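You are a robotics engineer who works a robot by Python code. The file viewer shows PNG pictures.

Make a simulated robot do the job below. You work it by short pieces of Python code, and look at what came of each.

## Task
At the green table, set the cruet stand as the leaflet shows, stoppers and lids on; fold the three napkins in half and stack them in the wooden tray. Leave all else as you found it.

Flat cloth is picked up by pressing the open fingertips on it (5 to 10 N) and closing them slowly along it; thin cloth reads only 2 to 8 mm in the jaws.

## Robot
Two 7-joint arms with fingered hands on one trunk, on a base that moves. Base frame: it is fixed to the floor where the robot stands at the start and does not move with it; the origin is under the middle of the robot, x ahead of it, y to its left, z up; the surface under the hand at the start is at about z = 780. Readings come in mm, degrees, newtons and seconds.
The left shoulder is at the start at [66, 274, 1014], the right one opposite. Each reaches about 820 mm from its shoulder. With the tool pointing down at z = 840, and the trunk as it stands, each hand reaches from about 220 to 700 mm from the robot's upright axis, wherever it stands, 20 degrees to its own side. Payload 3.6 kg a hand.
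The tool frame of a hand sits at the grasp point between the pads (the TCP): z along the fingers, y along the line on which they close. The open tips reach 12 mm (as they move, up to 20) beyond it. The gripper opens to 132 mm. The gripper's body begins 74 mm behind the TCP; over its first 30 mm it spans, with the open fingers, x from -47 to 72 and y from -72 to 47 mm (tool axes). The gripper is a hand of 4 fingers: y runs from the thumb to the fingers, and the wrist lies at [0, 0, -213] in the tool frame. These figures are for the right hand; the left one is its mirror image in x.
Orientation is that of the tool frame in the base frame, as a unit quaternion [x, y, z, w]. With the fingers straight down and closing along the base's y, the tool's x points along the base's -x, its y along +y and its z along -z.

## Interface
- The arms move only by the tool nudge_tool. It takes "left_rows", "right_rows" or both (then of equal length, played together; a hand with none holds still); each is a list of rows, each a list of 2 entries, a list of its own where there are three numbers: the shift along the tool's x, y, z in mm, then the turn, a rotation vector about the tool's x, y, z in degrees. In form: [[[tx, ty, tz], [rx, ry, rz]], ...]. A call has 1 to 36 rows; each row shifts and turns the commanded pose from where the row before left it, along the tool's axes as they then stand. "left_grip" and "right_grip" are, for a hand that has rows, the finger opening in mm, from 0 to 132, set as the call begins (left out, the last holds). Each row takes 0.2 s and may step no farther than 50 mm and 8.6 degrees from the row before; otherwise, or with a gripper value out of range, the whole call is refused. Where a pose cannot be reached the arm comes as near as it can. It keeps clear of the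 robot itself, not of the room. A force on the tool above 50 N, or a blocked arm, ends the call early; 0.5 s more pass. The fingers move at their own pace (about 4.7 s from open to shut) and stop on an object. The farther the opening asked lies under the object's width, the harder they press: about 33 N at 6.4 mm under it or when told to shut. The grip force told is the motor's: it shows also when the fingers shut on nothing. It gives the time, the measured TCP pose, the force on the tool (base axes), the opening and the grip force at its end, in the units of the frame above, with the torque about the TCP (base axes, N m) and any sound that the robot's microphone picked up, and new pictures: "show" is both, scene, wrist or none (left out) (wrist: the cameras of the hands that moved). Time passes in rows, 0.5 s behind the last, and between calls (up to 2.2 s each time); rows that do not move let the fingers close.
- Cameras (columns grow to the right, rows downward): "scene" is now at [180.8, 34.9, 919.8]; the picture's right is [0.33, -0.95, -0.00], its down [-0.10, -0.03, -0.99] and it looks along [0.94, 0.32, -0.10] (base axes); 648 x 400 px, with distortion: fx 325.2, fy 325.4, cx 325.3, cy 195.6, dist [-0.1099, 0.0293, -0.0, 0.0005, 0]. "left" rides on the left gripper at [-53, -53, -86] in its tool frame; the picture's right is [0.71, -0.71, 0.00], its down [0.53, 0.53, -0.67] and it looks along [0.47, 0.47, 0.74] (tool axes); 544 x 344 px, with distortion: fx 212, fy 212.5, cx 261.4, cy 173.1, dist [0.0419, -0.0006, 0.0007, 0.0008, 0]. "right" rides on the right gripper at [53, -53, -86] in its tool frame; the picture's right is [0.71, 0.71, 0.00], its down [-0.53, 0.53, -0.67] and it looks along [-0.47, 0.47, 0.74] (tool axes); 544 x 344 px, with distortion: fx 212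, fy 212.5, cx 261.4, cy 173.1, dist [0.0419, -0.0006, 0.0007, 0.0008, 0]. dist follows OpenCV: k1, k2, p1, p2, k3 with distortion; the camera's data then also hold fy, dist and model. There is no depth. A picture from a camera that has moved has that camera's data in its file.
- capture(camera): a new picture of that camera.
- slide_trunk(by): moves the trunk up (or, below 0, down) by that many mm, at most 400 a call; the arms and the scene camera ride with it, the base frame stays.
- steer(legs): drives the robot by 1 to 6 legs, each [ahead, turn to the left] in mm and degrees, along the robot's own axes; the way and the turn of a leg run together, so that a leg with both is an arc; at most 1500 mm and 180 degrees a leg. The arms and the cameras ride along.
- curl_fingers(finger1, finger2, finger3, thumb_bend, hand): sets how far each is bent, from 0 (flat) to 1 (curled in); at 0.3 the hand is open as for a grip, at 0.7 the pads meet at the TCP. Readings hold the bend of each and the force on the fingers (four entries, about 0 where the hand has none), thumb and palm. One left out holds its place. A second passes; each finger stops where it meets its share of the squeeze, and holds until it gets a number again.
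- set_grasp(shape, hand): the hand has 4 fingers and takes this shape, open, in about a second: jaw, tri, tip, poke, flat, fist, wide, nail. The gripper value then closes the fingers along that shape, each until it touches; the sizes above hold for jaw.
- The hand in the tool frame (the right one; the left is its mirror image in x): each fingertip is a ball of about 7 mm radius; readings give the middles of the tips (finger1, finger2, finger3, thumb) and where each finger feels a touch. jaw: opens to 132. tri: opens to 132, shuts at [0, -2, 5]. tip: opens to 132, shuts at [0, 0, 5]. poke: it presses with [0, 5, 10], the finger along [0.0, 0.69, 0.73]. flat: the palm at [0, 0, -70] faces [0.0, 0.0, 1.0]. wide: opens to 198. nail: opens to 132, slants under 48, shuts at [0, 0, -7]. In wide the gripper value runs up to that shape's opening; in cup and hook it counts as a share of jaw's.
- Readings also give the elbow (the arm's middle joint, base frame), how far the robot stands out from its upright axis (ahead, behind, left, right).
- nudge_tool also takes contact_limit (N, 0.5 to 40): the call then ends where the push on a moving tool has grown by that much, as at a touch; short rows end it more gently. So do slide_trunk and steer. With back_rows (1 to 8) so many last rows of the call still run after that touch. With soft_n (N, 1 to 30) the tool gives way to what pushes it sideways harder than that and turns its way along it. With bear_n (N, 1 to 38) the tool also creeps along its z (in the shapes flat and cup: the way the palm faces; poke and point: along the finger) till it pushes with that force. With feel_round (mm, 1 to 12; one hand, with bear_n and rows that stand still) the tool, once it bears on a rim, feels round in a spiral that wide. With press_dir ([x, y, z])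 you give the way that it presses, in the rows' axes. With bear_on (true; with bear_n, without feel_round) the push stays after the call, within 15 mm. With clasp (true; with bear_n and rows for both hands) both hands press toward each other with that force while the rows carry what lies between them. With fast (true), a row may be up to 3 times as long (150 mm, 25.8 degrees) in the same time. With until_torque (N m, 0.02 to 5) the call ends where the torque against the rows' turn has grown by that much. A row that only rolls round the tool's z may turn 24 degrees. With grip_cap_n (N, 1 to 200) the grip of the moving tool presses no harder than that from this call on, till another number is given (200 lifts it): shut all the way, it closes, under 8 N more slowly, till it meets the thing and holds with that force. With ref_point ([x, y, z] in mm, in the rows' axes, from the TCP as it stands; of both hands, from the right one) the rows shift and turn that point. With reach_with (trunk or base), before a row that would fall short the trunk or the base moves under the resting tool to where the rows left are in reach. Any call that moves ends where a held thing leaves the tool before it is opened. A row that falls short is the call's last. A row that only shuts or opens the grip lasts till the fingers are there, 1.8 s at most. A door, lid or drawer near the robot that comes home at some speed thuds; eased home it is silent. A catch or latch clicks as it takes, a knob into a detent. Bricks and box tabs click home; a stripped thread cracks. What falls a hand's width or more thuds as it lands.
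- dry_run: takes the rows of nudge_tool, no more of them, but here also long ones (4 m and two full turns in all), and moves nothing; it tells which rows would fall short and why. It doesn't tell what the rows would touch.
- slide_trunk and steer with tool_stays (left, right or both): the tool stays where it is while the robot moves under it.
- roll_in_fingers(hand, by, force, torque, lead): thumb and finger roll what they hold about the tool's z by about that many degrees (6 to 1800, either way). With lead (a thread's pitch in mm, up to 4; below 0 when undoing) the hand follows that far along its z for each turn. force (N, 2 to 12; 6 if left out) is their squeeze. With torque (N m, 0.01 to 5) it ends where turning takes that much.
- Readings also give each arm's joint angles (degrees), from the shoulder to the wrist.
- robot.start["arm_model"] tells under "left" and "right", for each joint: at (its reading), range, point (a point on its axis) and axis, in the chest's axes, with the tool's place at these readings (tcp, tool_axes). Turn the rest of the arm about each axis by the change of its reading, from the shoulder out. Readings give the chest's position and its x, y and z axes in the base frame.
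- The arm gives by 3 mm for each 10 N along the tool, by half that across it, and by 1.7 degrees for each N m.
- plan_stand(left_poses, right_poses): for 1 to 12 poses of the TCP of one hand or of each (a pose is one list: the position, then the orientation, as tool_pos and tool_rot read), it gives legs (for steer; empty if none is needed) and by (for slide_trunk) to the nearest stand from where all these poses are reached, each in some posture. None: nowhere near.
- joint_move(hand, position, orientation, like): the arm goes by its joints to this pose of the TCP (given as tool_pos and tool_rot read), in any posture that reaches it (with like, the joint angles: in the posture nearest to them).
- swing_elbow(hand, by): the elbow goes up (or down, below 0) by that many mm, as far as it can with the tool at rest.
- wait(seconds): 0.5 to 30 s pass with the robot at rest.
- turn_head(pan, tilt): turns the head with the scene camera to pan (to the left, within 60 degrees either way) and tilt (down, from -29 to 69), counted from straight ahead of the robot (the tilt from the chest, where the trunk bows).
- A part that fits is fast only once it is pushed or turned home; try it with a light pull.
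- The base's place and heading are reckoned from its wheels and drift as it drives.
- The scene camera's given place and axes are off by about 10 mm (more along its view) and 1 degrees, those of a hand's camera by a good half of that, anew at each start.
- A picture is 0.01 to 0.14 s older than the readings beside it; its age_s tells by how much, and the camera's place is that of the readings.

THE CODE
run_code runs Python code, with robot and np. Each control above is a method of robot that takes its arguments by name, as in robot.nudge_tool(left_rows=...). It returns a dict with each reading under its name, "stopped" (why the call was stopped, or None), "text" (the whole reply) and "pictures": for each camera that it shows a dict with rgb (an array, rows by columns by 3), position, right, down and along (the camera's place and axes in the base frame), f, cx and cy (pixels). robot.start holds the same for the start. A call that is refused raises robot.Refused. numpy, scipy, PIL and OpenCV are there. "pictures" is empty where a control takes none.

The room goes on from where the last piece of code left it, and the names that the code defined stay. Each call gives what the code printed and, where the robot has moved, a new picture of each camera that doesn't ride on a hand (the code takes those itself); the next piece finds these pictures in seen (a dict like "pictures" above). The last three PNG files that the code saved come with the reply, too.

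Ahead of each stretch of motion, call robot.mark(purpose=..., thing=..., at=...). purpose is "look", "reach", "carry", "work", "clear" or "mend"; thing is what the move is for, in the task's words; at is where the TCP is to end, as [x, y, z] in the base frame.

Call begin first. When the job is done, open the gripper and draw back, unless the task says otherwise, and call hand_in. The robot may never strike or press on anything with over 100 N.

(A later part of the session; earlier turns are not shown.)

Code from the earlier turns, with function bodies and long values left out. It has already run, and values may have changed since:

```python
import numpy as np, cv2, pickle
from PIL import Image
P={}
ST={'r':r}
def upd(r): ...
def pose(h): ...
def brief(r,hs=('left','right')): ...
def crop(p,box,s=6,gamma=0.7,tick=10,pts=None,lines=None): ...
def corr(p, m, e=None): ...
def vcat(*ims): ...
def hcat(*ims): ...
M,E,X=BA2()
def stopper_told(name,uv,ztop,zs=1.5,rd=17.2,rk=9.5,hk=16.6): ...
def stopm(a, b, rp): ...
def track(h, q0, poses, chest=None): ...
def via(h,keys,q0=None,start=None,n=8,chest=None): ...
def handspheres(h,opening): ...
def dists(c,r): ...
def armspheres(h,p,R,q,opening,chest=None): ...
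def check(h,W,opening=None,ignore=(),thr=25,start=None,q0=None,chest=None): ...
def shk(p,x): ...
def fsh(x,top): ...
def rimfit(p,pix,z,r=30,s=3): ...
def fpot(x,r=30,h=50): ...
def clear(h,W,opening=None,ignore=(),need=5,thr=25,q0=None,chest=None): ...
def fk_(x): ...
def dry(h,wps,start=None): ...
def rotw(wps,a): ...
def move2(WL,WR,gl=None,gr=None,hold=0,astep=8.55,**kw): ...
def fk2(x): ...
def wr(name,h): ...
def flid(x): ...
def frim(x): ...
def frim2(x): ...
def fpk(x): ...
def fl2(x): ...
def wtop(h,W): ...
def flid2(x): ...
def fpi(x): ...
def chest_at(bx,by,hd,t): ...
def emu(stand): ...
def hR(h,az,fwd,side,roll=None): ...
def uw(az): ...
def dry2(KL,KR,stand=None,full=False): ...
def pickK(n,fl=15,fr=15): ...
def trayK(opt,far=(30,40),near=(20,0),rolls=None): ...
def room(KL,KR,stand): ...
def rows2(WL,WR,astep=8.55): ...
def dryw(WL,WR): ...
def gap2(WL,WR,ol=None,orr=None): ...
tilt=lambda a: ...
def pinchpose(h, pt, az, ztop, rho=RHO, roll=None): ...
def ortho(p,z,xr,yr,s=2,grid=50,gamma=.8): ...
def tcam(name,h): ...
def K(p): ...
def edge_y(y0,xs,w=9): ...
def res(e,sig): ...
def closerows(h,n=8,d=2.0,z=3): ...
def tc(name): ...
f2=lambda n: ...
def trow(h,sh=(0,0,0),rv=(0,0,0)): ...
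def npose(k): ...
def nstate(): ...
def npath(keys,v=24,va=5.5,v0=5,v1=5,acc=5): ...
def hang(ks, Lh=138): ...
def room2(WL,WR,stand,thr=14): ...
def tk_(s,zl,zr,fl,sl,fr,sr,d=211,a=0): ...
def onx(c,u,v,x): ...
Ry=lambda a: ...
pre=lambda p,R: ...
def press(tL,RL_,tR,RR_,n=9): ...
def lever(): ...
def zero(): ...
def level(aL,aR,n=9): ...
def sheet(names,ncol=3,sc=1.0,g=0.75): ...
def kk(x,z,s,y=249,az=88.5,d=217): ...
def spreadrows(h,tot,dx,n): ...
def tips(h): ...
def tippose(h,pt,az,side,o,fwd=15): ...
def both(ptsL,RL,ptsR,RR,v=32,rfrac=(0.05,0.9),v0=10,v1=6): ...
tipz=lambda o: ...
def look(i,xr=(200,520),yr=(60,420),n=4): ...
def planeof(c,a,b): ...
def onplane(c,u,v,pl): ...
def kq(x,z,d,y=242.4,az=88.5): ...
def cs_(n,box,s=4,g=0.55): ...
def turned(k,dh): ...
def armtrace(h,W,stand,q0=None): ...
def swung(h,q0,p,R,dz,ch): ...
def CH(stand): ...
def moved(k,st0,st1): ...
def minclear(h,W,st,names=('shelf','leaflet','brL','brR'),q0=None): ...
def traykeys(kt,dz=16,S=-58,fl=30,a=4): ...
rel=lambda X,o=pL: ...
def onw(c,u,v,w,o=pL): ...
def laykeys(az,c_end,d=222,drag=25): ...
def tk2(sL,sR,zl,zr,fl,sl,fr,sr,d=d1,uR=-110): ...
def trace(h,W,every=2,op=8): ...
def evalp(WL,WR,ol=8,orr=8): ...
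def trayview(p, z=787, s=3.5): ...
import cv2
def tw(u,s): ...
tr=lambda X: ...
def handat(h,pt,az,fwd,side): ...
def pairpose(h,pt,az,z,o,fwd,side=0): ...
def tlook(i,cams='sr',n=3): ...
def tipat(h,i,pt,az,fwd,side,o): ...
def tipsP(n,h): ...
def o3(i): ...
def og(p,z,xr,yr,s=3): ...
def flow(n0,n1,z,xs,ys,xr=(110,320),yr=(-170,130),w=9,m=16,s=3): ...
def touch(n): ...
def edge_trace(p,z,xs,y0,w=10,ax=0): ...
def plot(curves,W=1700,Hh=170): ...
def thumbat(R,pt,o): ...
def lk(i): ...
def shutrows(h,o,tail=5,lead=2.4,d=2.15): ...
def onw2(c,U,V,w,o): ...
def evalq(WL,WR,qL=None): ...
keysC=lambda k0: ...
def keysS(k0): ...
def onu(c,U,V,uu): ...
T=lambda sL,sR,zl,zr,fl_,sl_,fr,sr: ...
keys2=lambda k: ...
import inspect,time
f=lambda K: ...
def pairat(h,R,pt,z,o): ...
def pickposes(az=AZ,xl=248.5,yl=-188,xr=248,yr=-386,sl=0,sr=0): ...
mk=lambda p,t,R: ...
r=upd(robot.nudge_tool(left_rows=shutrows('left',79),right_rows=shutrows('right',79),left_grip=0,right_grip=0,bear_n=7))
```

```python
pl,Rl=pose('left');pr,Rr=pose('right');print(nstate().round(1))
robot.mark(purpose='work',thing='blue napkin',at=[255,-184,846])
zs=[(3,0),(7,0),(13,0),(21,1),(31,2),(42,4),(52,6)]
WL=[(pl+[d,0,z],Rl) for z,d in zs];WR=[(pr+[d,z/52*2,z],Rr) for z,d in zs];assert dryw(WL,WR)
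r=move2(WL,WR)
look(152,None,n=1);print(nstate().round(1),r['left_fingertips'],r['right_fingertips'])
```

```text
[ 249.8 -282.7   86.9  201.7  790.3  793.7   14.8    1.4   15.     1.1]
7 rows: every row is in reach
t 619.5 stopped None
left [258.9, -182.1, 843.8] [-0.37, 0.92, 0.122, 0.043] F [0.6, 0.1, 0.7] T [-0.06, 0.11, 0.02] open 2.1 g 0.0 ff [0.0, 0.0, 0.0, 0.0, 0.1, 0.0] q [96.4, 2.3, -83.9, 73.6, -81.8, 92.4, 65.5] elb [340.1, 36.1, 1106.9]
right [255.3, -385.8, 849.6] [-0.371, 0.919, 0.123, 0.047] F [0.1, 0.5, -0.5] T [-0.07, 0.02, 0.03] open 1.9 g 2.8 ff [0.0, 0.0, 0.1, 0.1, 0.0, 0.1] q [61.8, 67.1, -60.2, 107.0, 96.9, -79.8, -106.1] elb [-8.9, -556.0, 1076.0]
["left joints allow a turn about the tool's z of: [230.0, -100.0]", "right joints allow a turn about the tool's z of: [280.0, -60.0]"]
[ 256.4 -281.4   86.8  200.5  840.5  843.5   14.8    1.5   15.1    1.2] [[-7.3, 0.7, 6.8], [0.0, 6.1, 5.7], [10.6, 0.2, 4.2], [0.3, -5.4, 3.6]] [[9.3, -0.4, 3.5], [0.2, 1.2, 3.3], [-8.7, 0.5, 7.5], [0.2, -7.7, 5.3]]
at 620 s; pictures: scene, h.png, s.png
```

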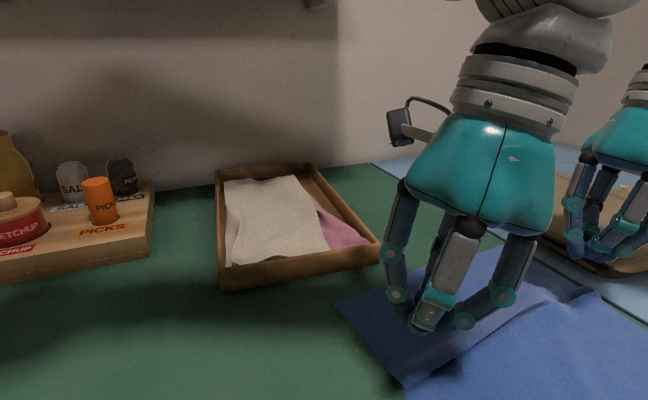

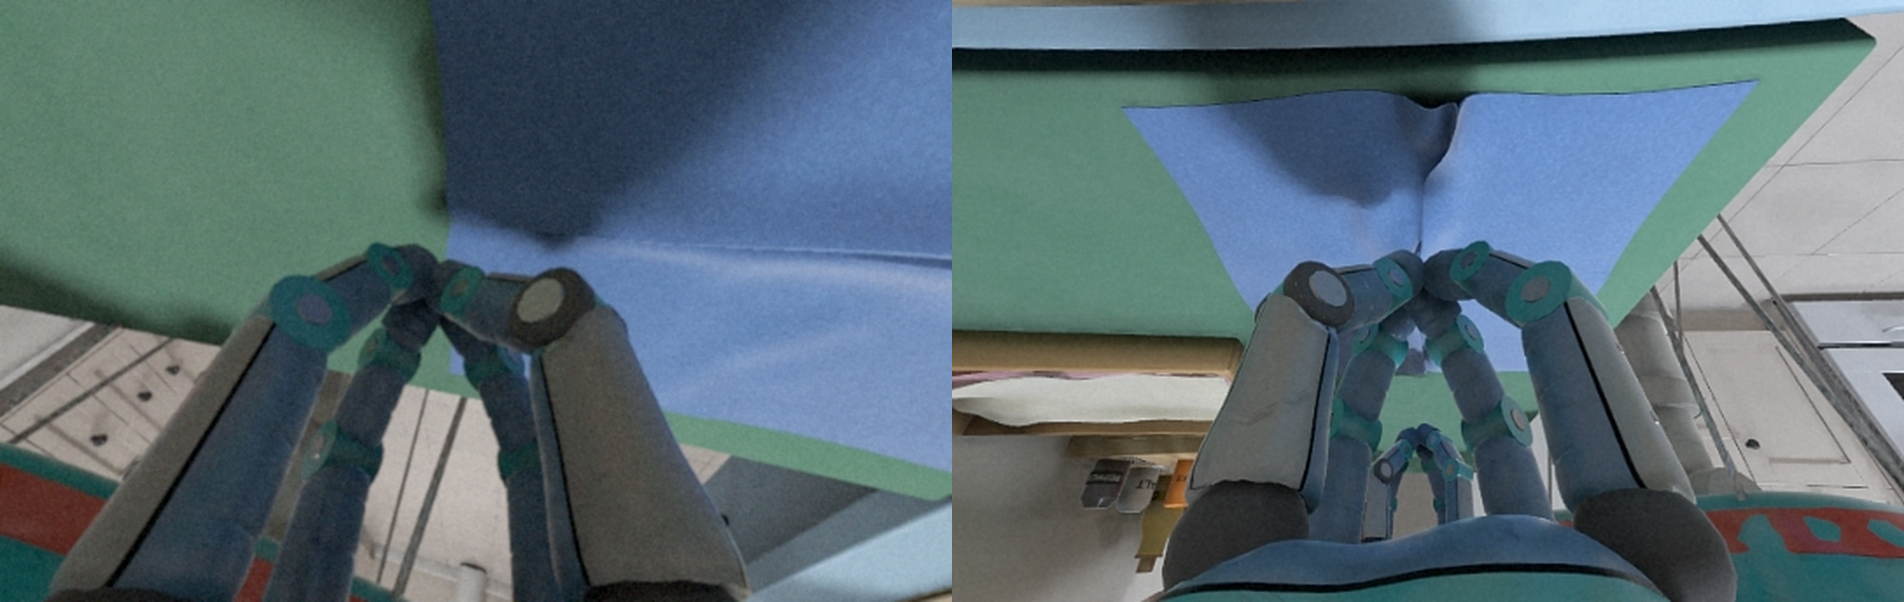

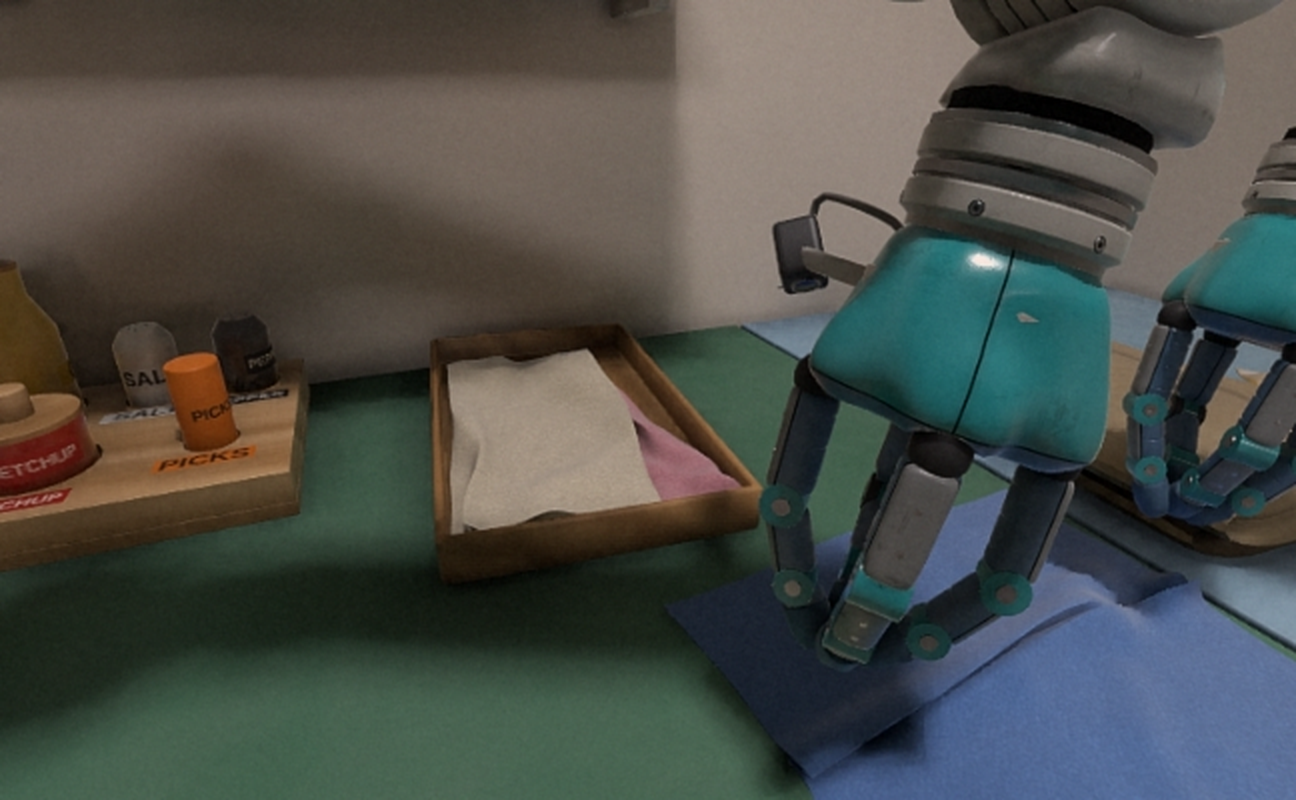

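```python
look(153,None,n=4)
hcat(crop(P['s153'],(380,250,620,400),s=5,tick=20,gamma=.6),crop(P['r153'],(220,30,320,160),s=6,tick=20,gamma=.7)).save('a.png')
crop(P['l153'],(220,90,544,190),s=5,tick=20,gamma=.6).save('b.png')
hcat(ortho(tc('l153'),781,(110,380),(-400,-140),2.4,grid=25),ortho(tc('r153'),783.5,(110,380),(-430,-170),2.4,grid=25),ortho(corr(P['s153'],M['scene'],E['s53']),781,(110,380),(-420,-150),2.4,grid=25)).save('c.png')
print(ST['r']['text'][:1200])
```

```text
t: 619.5
left_tool_pos: [258.9, -182.1, 843.8]
left_tool_rot: [-0.37, 0.92, 0.122, 0.043]
left_wrist_force: [0.6, 0.1, 0.7]
left_torque: [-0.06, 0.11, 0.02]
left_opening: 2.1
left_gripper_force: 0.0
left_shape: jaw
left_bend: [0.68, 0.7, 0.69, 0.71]
left_finger forces: [0.0, 0.0, 0.0, 0.0, 0.1, 0.0]
left_fingertips: [[-7.3, 0.7, 6.8], [0.0, 6.1, 5.7], [10.6, 0.2, 4.2], [0.3, -5.4, 3.6]]
left_joint angles: [96.4, 2.3, -83.9, 73.6, -81.8, 92.4, 65.5]
left_elbow: [340.1, 36.1, 1106.9]
right_tool_pos: [255.3, -385.8, 849.6]
right_tool_rot: [-0.371, 0.919, 0.123, 0.047]
right_wrist_force: [0.1, 0.5, -0.5]
right_torque: [-0.07, 0.02, 0.03]
right_opening: 1.9
right_gripper_force: 2.8
right_shape: jaw
right_bend: [0.7, 0.73, 0.68, 0.68]
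right_finger forces: [0.0, 0.0, 0.1, 0.1, 0.0, 0.1]
right_fingertips: [[9.3, -0.4, 3.5], [0.2, 1.2, 3.3], [-8.7, 0.5, 7.5], [0.2, -7.7, 5.3]]
right_joint angles: [61.8, 67.1, -60.2, 107.0, 96.9, -79.8, -106.1]
right_elbow: [-8.9, -556.0, 1076.0]
left joints allow a turn about the tool's z of: [230.0, -100.0]
right joints allow a turn about the tool's z of: [280.0, -60.0]
trunk travel left (down, up): [-374.0, 301.0]
robot x, y, heading: [-37.5, 17.4, -22.6]
at 620 s; pictures: a.png, b.png, c.png
```

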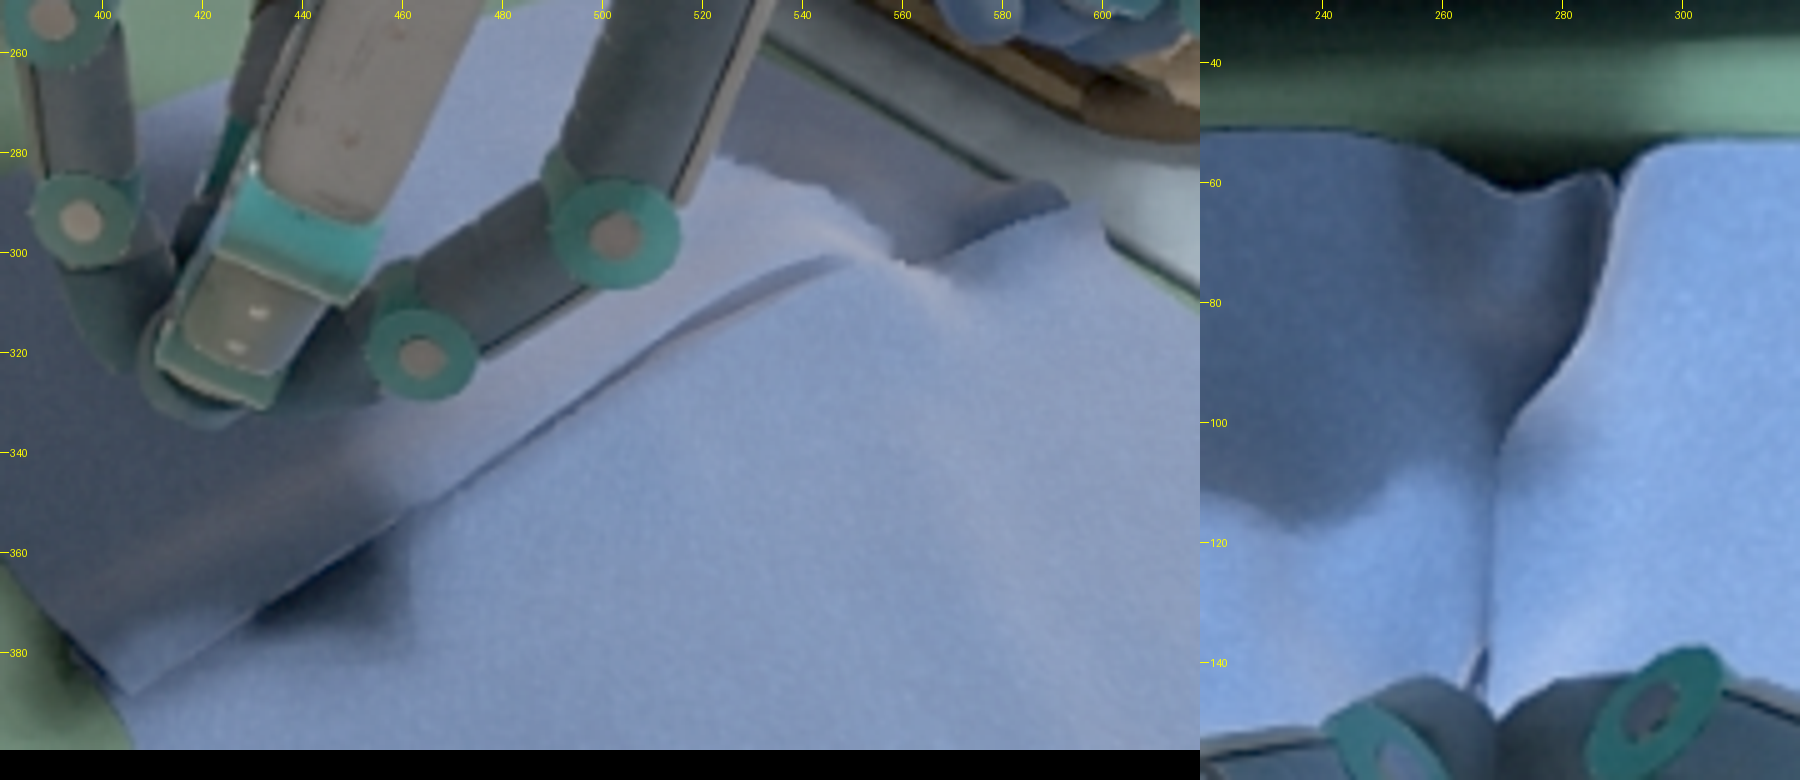

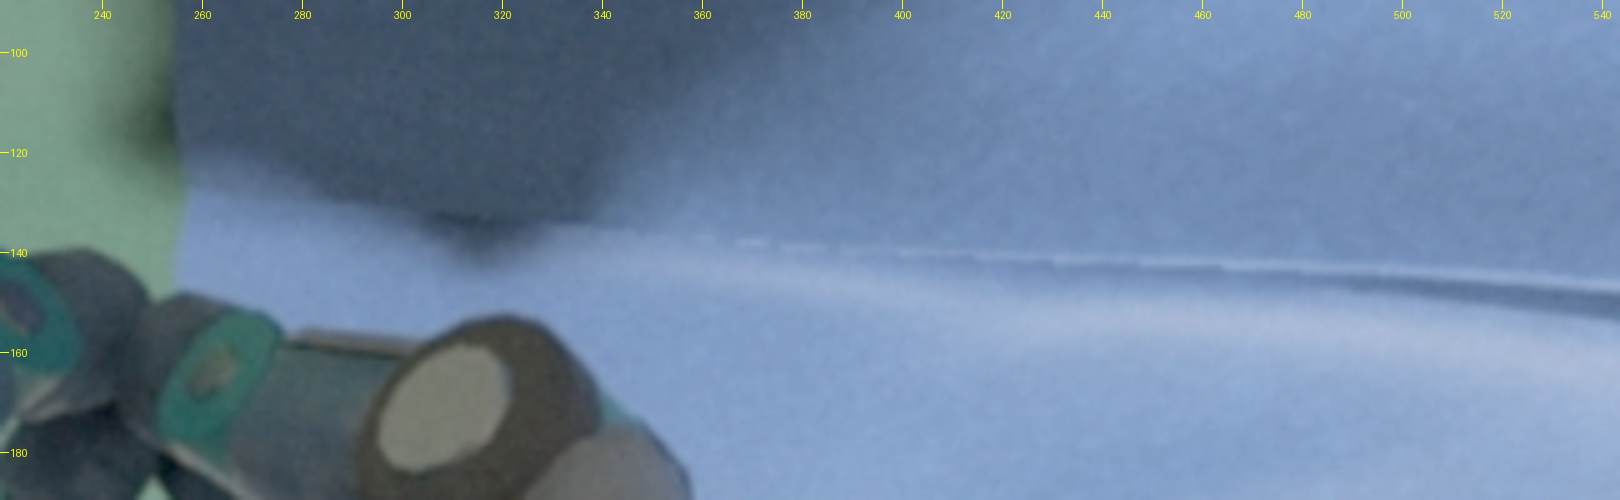

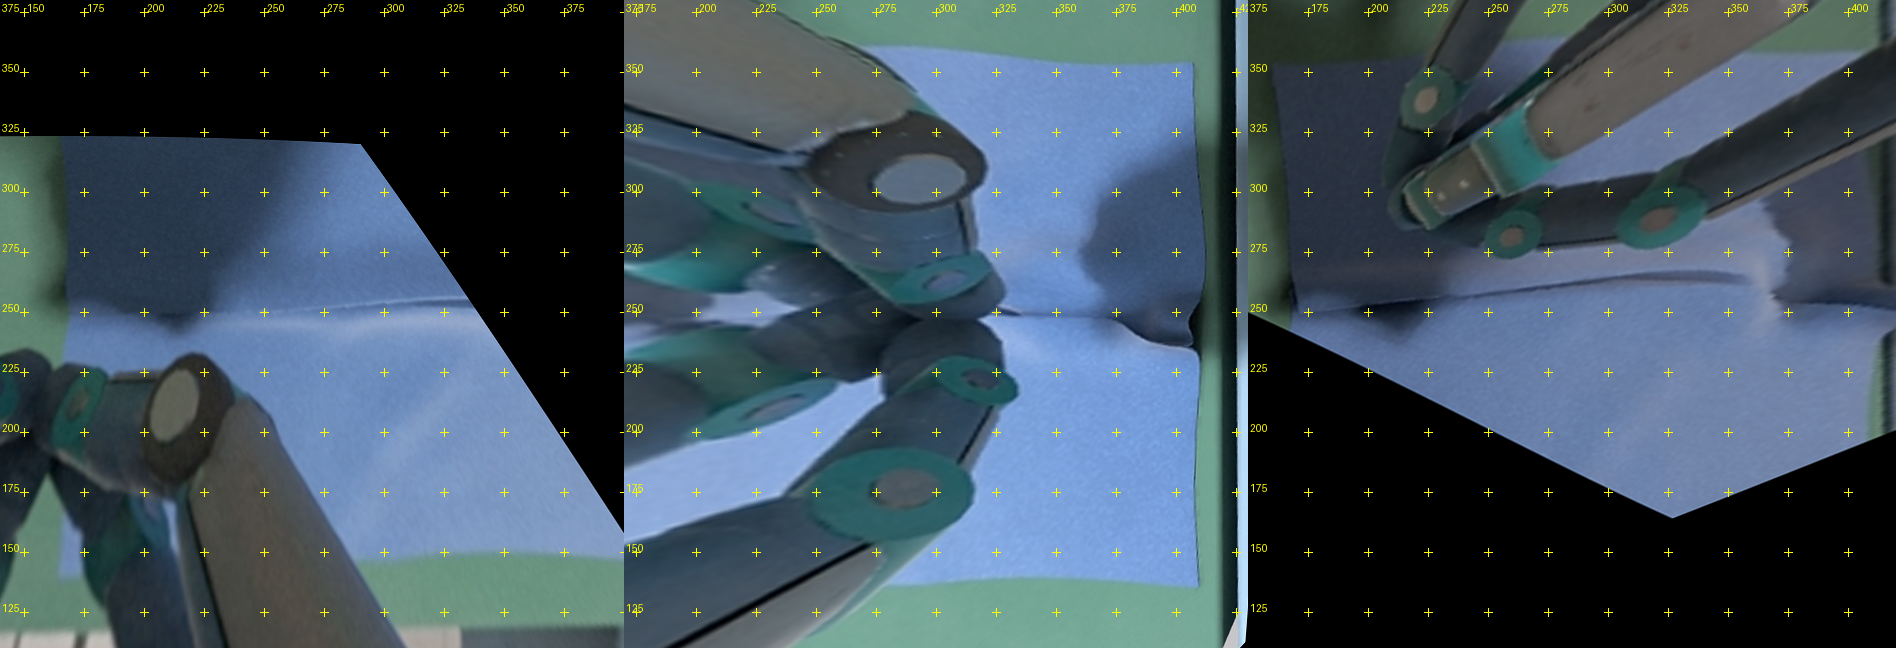

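```python
sc=corr(P['s153'],M['scene'],E['s53']);lc=tc('l153');rc=tc('r153')
def enh(p,box,s,k=4,lo=1.0,hi=8):
    a=np.log(p['rgb'].astype(np.float32).mean(2).clip(5,255));a=cv2.GaussianBlur(a,(0,0),lo*.6)-cv2.GaussianBlur(a,(0,0),hi)
    q=dict(p);q['rgb']=np.repeat(np.clip(128+a*128*k,0,255)[...,None],3,2).astype(np.uint8);return crop(q,box,s,gamma=1,tick=20)
hcat(crop(P['s153'],(520,265,620,325),s=10,tick=10,gamma=.6),crop(P['r153'],(240,40,320,115),s=9,tick=10,gamma=.6)).save('a.png')
hcat(crop(P['s153'],(370,330,470,400),s=9,tick=10,gamma=.55),enh(P['l153'],(235,90,375,170),7)).save('b.png')
hcat(crop(P['r151'],(225,100,320,175),s=9,tick=10,gamma=.55),enh(P['l151'],(300,130,544,320),4)).save('c.png')
```

```text
at 620 s; pictures: a.png, b.png, c.png
```

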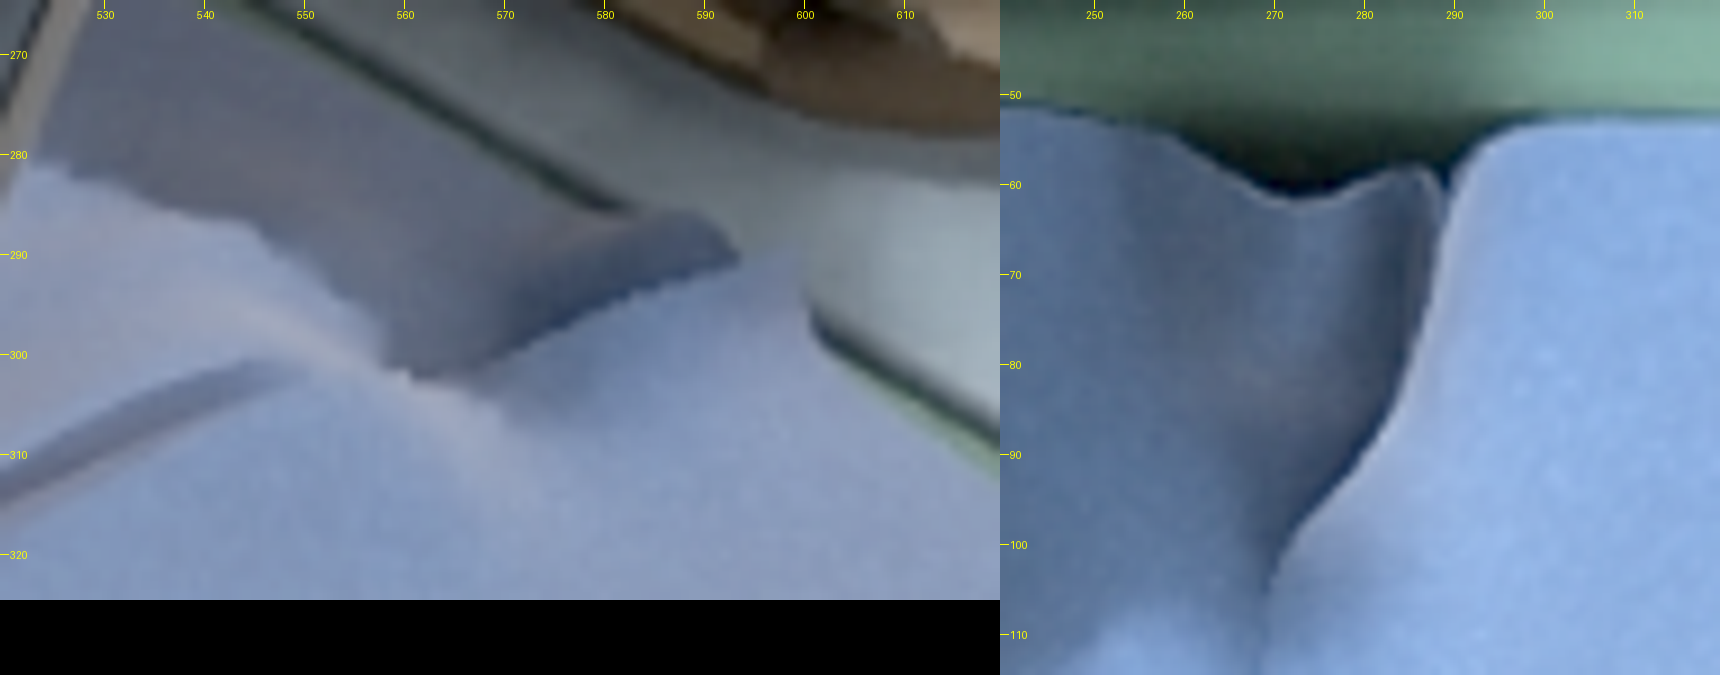

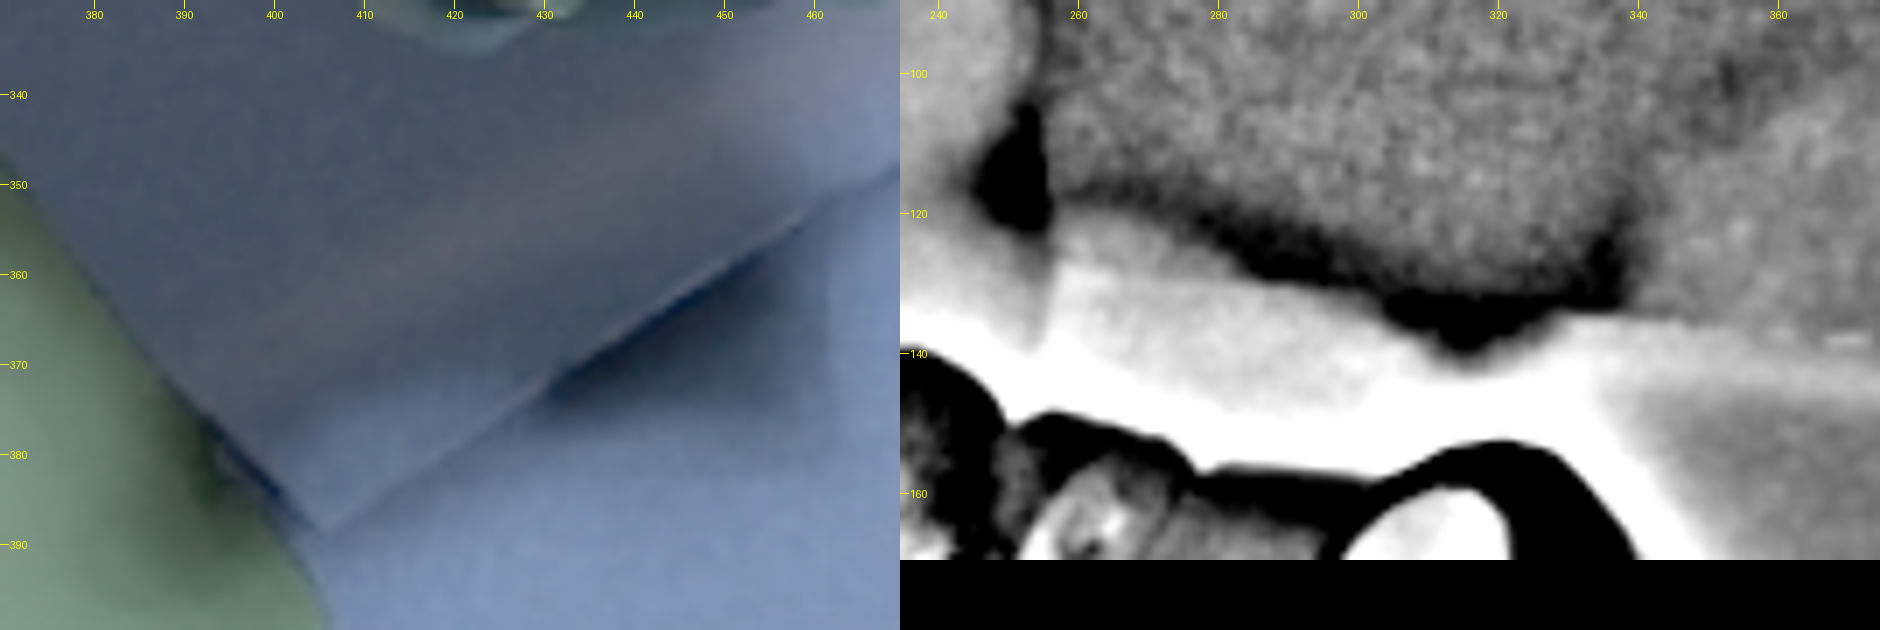

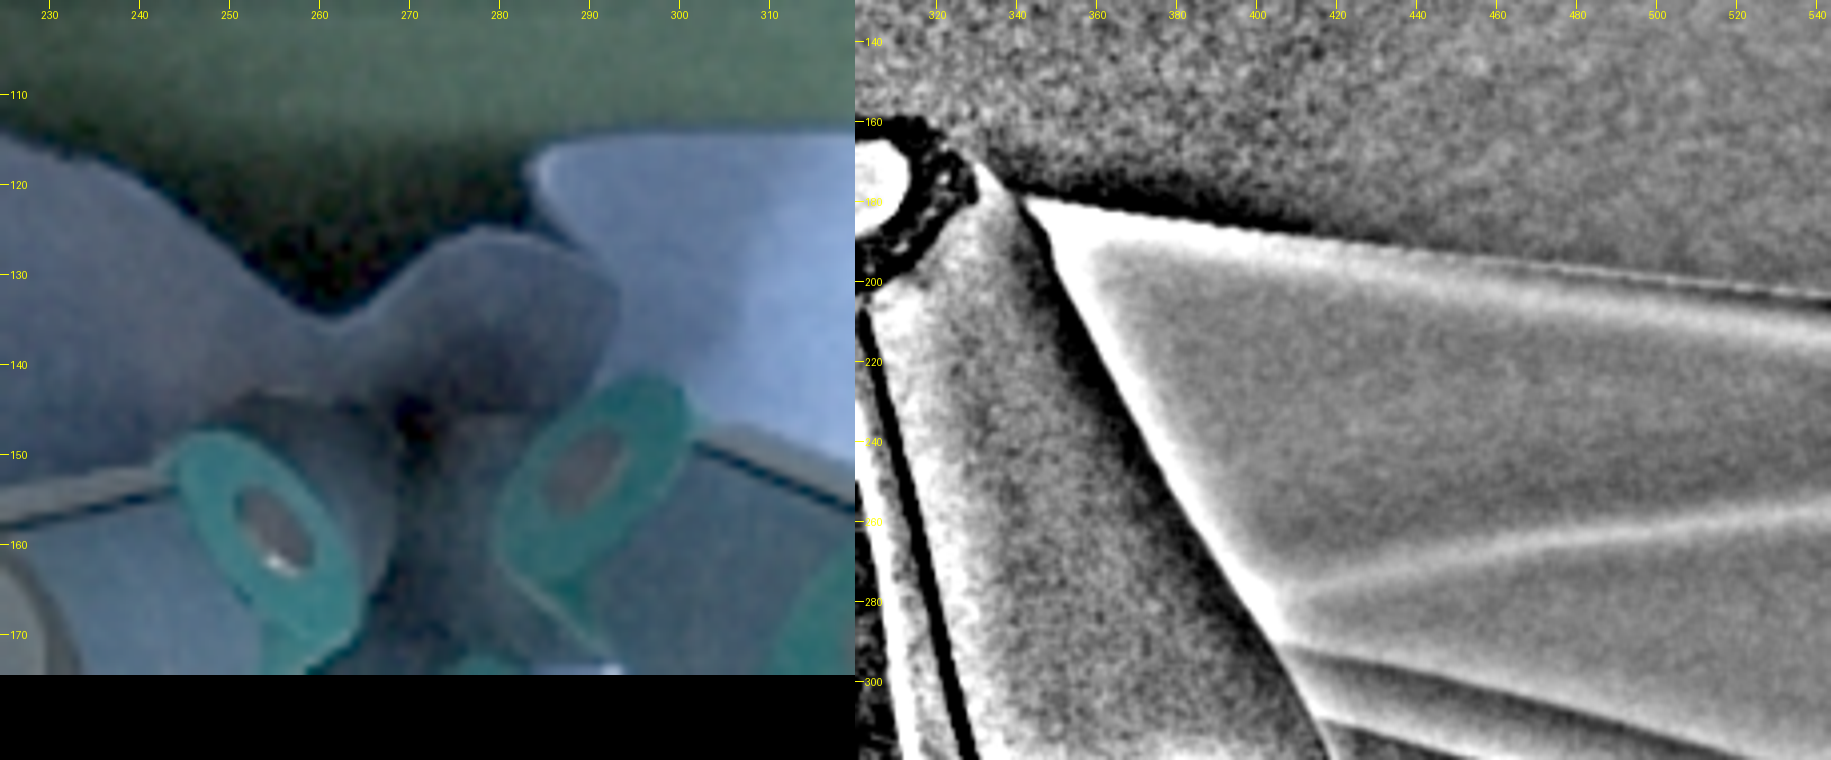

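```python
for n in sorted([k for k in P if k[0] in 'l' and k[1:].isdigit() and (int(k[1:]) in list(range(60,72))+list(range(86,94))+list(range(96,101))+list(range(113,131))+[134,150,151,152])],key=lambda k:int(k[1:])):
    s=P[n].get('state')
    if not s:continue
    f=lambda h:'%s o%5.1f g%4.1f z%5.0f Fz%4.1f %s'%(h[0],s[h+'_opening'],s[h+'_gripper_force'],s[h+'_tool_pos'][2],s[h+'_wrist_force'][2],' '.join('%.0f/%.0f'%(t[0] if i%2==0 else t[1],t[2]) for i,t in enumerate(s[h+'_fingertips'])))
    print(n,'|',f('left'),'|',f('right'))
```

```text
l60 | l o 56.4 g 0.2 z  829 Fz 0.2 -35/6 36/6 35/5 -36/6 | r o 58.0 g 0.0 z  839 Fz-0.3 35/6 35/5 -35/4 -35/6
l61 | l o 57.0 g 0.1 z  797 Fz 9.2 -35/6 36/6 35/5 -36/6 | r o 58.0 g 0.0 z  799 Fz 9.7 35/6 35/5 -35/4 -35/6
l62 | l o  0.0 g17.7 z  793 Fz 6.6 -7/10 6/10 14/5 -4/7 | r o  0.0 g 7.4 z  797 Fz14.4 13/6 8/8 -7/9 -6/7
l63 | l o  0.0 g 2.8 z  822 Fz 0.2 -8/7 6/6 10/3 -4/5 | r o  0.8 g 2.8 z  823 Fz 0.2 11/4 6/6 -8/7 -4/4
l64 | l o 61.6 g 0.0 z  798 Fz 6.7 -39/5 38/5 37/6 -38/5 | r o 63.8 g 0.1 z  803 Fz 2.0 42/5 39/6 -38/4 -38/5
l65 | l o 90.5 g 0.0 z  800 Fz 9.6 -52/5 52/6 51/5 -54/5 | r o 90.5 g 0.0 z  804 Fz 6.4 52/5 52/7 -53/6 -52/5
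l66 | l o 55.0 g 0.1 z  796 Fz 6.2 -35/5 35/5 32/4 -31/4 | r o 56.2 g 0.0 z  800 Fz 2.5 35/6 36/5 -36/4 -35/6
l67 | l o 22.9 g 4.6 z  790 Fz 1.0 -10/2 12/2 12/2 -12/2 | r o 25.6 g 0.1 z  796 Fz 4.1 19/6 18/5 -22/6 -20/6
l68 | l o  0.0 g19.5 z  793 Fz 6.7 -6/7 4/6 5/5 -9/6 | r o  0.0 g19.8 z  798 Fz 9.1 8/7 8/7 -4/8 -2/3
l69 | l o  0.0 g 9.0 z  818 Fz-0.1 -7/7 5/8 6/5 -9/6 | r o  0.0 g 8.2 z  822 Fz-0.1 9/7 8/7 -6/9 -2/3
l70 | l o  0.0 g 8.8 z  868 Fz-0.1 -7/7 5/8 6/5 -9/6 | r o  0.0 g 9.0 z  872 Fz-0.1 9/7 8/7 -6/9 -1/4
l71 | l o  0.0 g 9.4 z  949 Fz 0.5 -7/7 5/8 6/5 -9/6 | r o  0.0 g 8.9 z  951 Fz-0.2 9/7 10/8 -6/9 -1/4
l86 | l o 40.4 g 0.1 z  806 Fz 0.7 -27/5 26/5 27/5 -27/5 | r o 39.9 g 0.0 z  801 Fz 3.6 25/4 26/5 -28/4 -27/5
l87 | l o 93.6 g 0.0 z  852 Fz 0.1 -54/5 53/6 53/6 -54/5 | r o 96.3 g 0.0 z  854 Fz-0.3 54/6 53/6 -54/5 -53/6
l88 | l o 93.3 g 0.0 z  800 Fz 9.9 -54/5 53/6 52/5 -54/5 | r o 93.8 g 0.1 z  804 Fz 9.0 54/5 53/6 -54/5 -53/6
l89 | l o 19.1 g19.6 z  794 Fz 4.7 -5/9 -20/-5 2/9 -27/3 | r o  0.0 g19.9 z  797 Fz 6.6 10/2 6/2 -4/9 -5/8
l90 | l o 19.1 g19.6 z  794 Fz 4.7 -5/9 -20/-5 2/9 -27/3 | r o  0.0 g19.9 z  797 Fz 6.6 10/2 6/2 -4/9 -5/8
l91 | l o 17.4 g 9.2 z  827 Fz 0.1 -6/9 -20/-4 2/8 -25/3 | r o  0.0 g 8.8 z  828 Fz-0.1 13/3 7/3 -6/9 -5/8
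l92 | l o 17.6 g 9.2 z  953 Fz 0.1 -6/9 -20/-4 2/8 -25/3 | r o  0.0 g 9.1 z  956 Fz-0.3 13/3 7/3 -6/9 -5/8
l93 | l o 17.6 g 9.2 z  953 Fz 0.1 -6/9 -20/-4 2/8 -25/3 | r o  0.0 g 9.1 z  956 Fz-0.3 13/3 7/3 -6/9 -5/8
l96 | l o 71.4 g 0.1 z  811 Fz 0.7 -41/5 43/5 42/6 -43/5 | r o  0.0 g 9.1 z  956 Fz-0.4 11/3 7/3 -6/10 -3/7
l97 | l o  0.0 g33.7 z  793 Fz 6.5 -5/10 4/8 12/4 -3/6 | r o  0.0 g 8.9 z  956 Fz-0.6 11/3 7/3 -6/10 -2/8
l98 | l o  0.0 g14.8 z  950 Fz 0.0 -5/10 4/8 12/5 -4/5 | r o  0.0 g 8.9 z  956 Fz-0.5 11/3 7/3 -6/10 -2/8
l99 | l o  0.0 g14.8 z  950 Fz 0.0 -5/10 4/8 12/5 -4/5 | r o  0.0 g 8.9 z  956 Fz-0.5 11/3 7/3 -6/10 -2/8
l100 | l o  0.0 g14.1 z  935 Fz-2.1 -5/10 4/8 12/5 -4/5 | r o  0.0 g 8.8 z  978 Fz-0.2 11/3 7/3 -6/10 -2/8
l113 | l o 86.8 g 0.0 z  847 Fz 1.0 -51/5 51/5 52/6 -51/6 | r o 88.0 g 0.1 z  849 Fz-0.7 51/5 51/5 -50/5 -51/7
l114 | l o 88.0 g 0.0 z  800 Fz 9.1 -51/5 51/5 52/6 -51/6 | r o 88.3 g 0.1 z  803 Fz 8.5 51/5 51/5 -50/5 -51/7
l115 | l o 88.6 g 0.0 z  800 Fz 8.5 -51/5 51/5 51/6 -50/5 | r o 88.5 g 0.0 z  804 Fz 8.3 51/5 52/5 -50/5 -51/7
l116 | l o 57.8 g 0.0 z  796 Fz 8.4 -36/5 37/5 34/4 -32/4 | r o 58.9 g 0.1 z  799 Fz 6.2 32/4 32/5 -38/5 -37/5
l117 | l o 61.8 g 0.1 z  798 Fz12.8 -37/5 37/5 38/5 -37/5 | r o 61.6 g 0.0 z  801 Fz 9.7 39/5 38/5 -38/5 -37/5
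l118 | l o 29.2 g 0.1 z  794 Fz 6.4 -21/5 21/5 20/4 -18/4 | r o 29.5 g 0.1 z  797 Fz 1.1 20/4 19/6 -21/4 -21/5
l119 | l o 46.2 g 0.0 z  801 Fz 0.3 -24/4 24/4 25/3 -28/5 | r o 52.0 g 0.1 z  806 Fz-0.1 34/7 33/6 -32/4 -33/5
l120 | l o 31.5 g 0.0 z  793 Fz 0.4 -12/0 12/-0 12/-0 -16/2 | r o 78.8 g 0.1 z  803 Fz 5.5 46/4 46/5 -47/5 -46/5
l121 | l o 65.8 g 0.0 z  805 Fz 0.5 -39/6 40/5 40/5 -40/5 | r o 78.9 g 0.1 z  803 Fz 4.8 46/4 46/5 -47/5 -46/5
l122 | l o 28.1 g 0.1 z  794 Fz 3.8 -20/5 20/5 20/5 -21/5 | r o 78.9 g 0.1 z  803 Fz 5.3 46/4 46/5 -47/5 -46/5
l123 | l o 80.0 g 0.1 z  800 Fz 6.6 -46/5 46/5 49/5 -46/5 | r o 79.0 g 0.0 z  803 Fz 4.9 46/5 46/5 -47/5 -46/5
l124 | l o 78.5 g 0.0 z  799 Fz 9.0 -46/5 46/5 46/5 -46/5 | r o 78.9 g 0.1 z  803 Fz 7.6 46/5 46/5 -47/5 -46/5
l125 | l o  0.0 g30.7 z  794 Fz 6.3 -6/10 5/10 10/5 -3/3 | r o  1.1 g32.4 z  797 Fz 8.1 7/5 8/5 -6/6 -1/2
l126 | l o  0.0 g14.5 z  844 Fz 0.2 -7/9 6/10 12/6 -3/3 | r o  0.0 g 3.8 z  846 Fz-0.1 7/5 13/10 -6/6 7/-2
l129 | l o  0.0 g15.0 z  843 Fz 0.2 -7/9 6/10 12/6 -3/3 | r o  0.0 g19.9 z  843 Fz-0.5 8/10 9/11 -6/10 -1/5
l130 | l o  0.0 g14.8 z  949 Fz-0.7 -6/10 6/10 12/6 -3/3 | r o  0.0 g20.3 z  964 Fz-0.3 8/10 9/11 -6/10 -1/5
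l134 | l o  0.0 g15.0 z  929 Fz-2.4 -6/10 6/10 12/6 -3/3 | r o  0.0 g20.2 z  943 Fz-0.7 7/10 9/11 -5/10 -1/5
l150 | l o 78.3 g 0.1 z  805 Fz 0.5 -46/5 46/4 46/5 -45/6 | r o 78.3 g 0.0 z  809 Fz-0.4 46/5 46/5 -47/4 -46/6
l151 | l o  0.0 g33.3 z  794 Fz 5.7 -6/11 3/9 6/4 -2/4 | r o  0.0 g31.2 z  800 Fz 5.3 5/4 -3/7 -6/11 -8/5
l152 | l o  2.1 g 0.0 z  844 Fz 0.7 -7/7 6/6 11/4 -5/4 | r o  1.9 g 2.8 z  850 Fz-0.5 9/4 1/3 -9/8 -8/5
at 620 s; pictures: none, as the robot has not moved
```

```python
print(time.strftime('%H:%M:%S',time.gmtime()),[k for k in P if k[1:].isdigit() and int(k[1:]) in (61,62,63,64,65,66,67,68,69,70,125,126,127,128)])
g=lambda n,s=1.15:Image.fromarray((255*(P[n]['rgb']/255.)**0.7).astype(np.uint8)).resize((int(544*s),int(344*s)),Image.LANCZOS)
vcat(hcat(g('l62'),g('l63'),g('l65')),hcat(g('r62'),g('r63'),g('r65')),hcat(g('l125'),g('r125'),g('r126'))).save('a.png')
hcat(*[ortho(corr(P[n],M['scene'],E['s53']),781,(150,420),(100,400),2,grid=25) for n in('s61','s63','s65')]).save('b.png')
hcat(*[ortho(tc(n),781,(100,330),(-170,140),2,grid=25) for n in('l124','l125')],ortho(tc('r126'),783.5,(100,330),(-170,140),2,grid=25)).save('c.png')
```

```text
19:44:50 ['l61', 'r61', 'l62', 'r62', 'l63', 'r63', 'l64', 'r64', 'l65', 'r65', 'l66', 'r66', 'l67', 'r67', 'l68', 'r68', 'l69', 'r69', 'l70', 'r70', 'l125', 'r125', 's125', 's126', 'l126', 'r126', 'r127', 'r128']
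Traceback (most recent call last):
  File "code315", line 4, in <module>
    hcat(*[ortho(corr(P[n],M['scene'],E['s53']),781,(150,420),(100,400),2,grid=25) for n in('s61','s63','s65')]).save('b.png')
                      ~^^^
KeyError: 's61'
at 620 s; pictures: a.png
```

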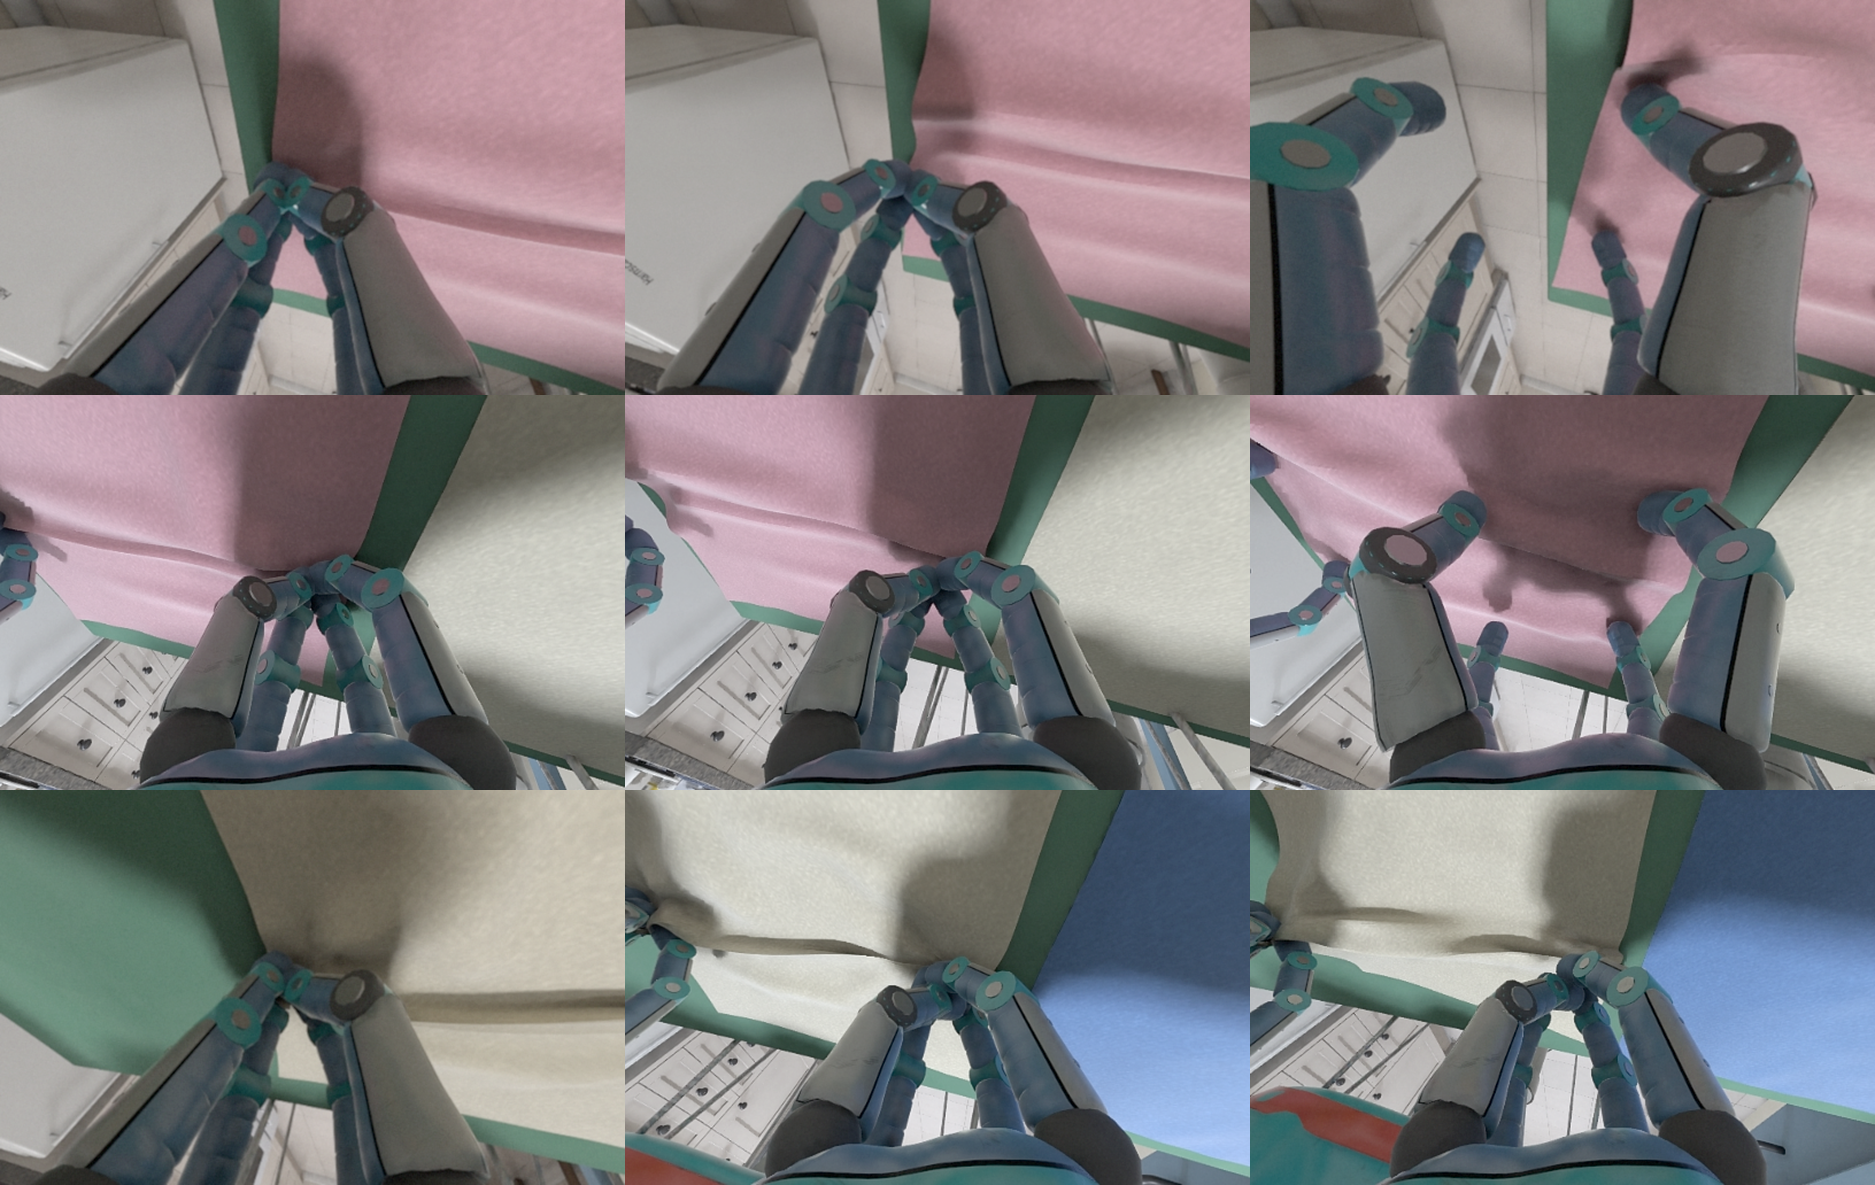

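```python
OP=62
Rl=pose('left')[1];Rr=pose('right')[1]
tL=pairat('left',Rl,(251,-191),789.3,OP);tR=pairat('right',Rr,(246,-385),792.6,OP)
pl,pr=pose('left')[0],pose('right')[0];print(tL,tR,pl,pr)
mk=lambda p,t,R:[(t+(p-t)*[f,f,0]+[0,0,z],R) for f,z in((.9,45),(.75,42),(.6,39),(.45,36),(.3,33),(.15,30),(.05,27),(0,24),(0,21),(0,18))]
WL,WR=mk(pl,tL,Rl),mk(pr,tR,Rr);assert dryw(WL,WR)
robot.mark(purpose='mend',thing='blue napkin',at=[round(float(v)) for v in tL])
r=move2(WL,WR,gl=OP,gr=OP,hold=1,grip_cap_n=20)
print(r['left_fingertips'],r['right_fingertips'],tips('left'),tips('right'))
look(154,None,n=3)
hcat(ortho(tc('l154'),781,(110,380),(-300,-140),3,grid=25),ortho(tc('r154'),783.5,(110,380),(-430,-200),3,grid=25)).save('o.png')
```

```text
[ 248.35 -165.31  797.51] [ 251.03 -362.87  803.74] [ 258.9 -182.1  843.8] [ 255.3 -385.8  849.6]
10 rows: every row is in reach
t 621.9 stopped None
left [247.4, -166.0, 815.2] [-0.37, 0.92, 0.123, 0.044] F [0.7, 0.3, 1.0] T [-0.09, 0.11, 0.03] open 62.5 g 0.1 ff [0.0, 0.1, 0.0, 0.1, 0.0, 0.0] q [93.5, 3.1, -86.5, 78.5, -83.9, 89.5, 69.0] elb [345.0, 44.1, 1092.0]
right [250.9, -362.1, 821.6] [-0.371, 0.92, 0.123, 0.046] F [0.0, 0.1, -0.4] T [-0.02, 0.0, 0.02] open 62.2 g 0.1 ff [0.0, 0.0, 0.0, 0.0, 0.1, 0.1] q [59.7, 64.4, -62.0, 109.4, 92.6, -77.1, -102.2] elb [-2.9, -551.8, 1059.1]
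["left joints allow a turn about the tool's z of: [240.0, -100.0]", "right joints allow a turn about the tool's z of: [270.0, -70.0]"]
[[-39.0, 0.1, 4.9], [-0.2, 38.5, 5.4], [37.4, -0.2, 6.8], [0.1, -38.1, 6.0]] [[37.6, 0.5, 5.5], [0.0, 37.8, 5.3], [-37.8, 0.2, 5.2], [0.1, -38.7, 5.4]] [[ 278.8 -139.5  820.7]
 [ 224.2 -138.7  821. ]
 [ 223.8 -190.4  805.7]
 [ 276.9 -192.   805.5]] [[ 218.9 -383.   810.5]
 [ 220.2 -332.   824.4]
 [ 273.5 -332.8  824. ]
 [ 273.1 -385.2  809.6]]
at 622 s; pictures: scene, h.png, s.png, o.png
```

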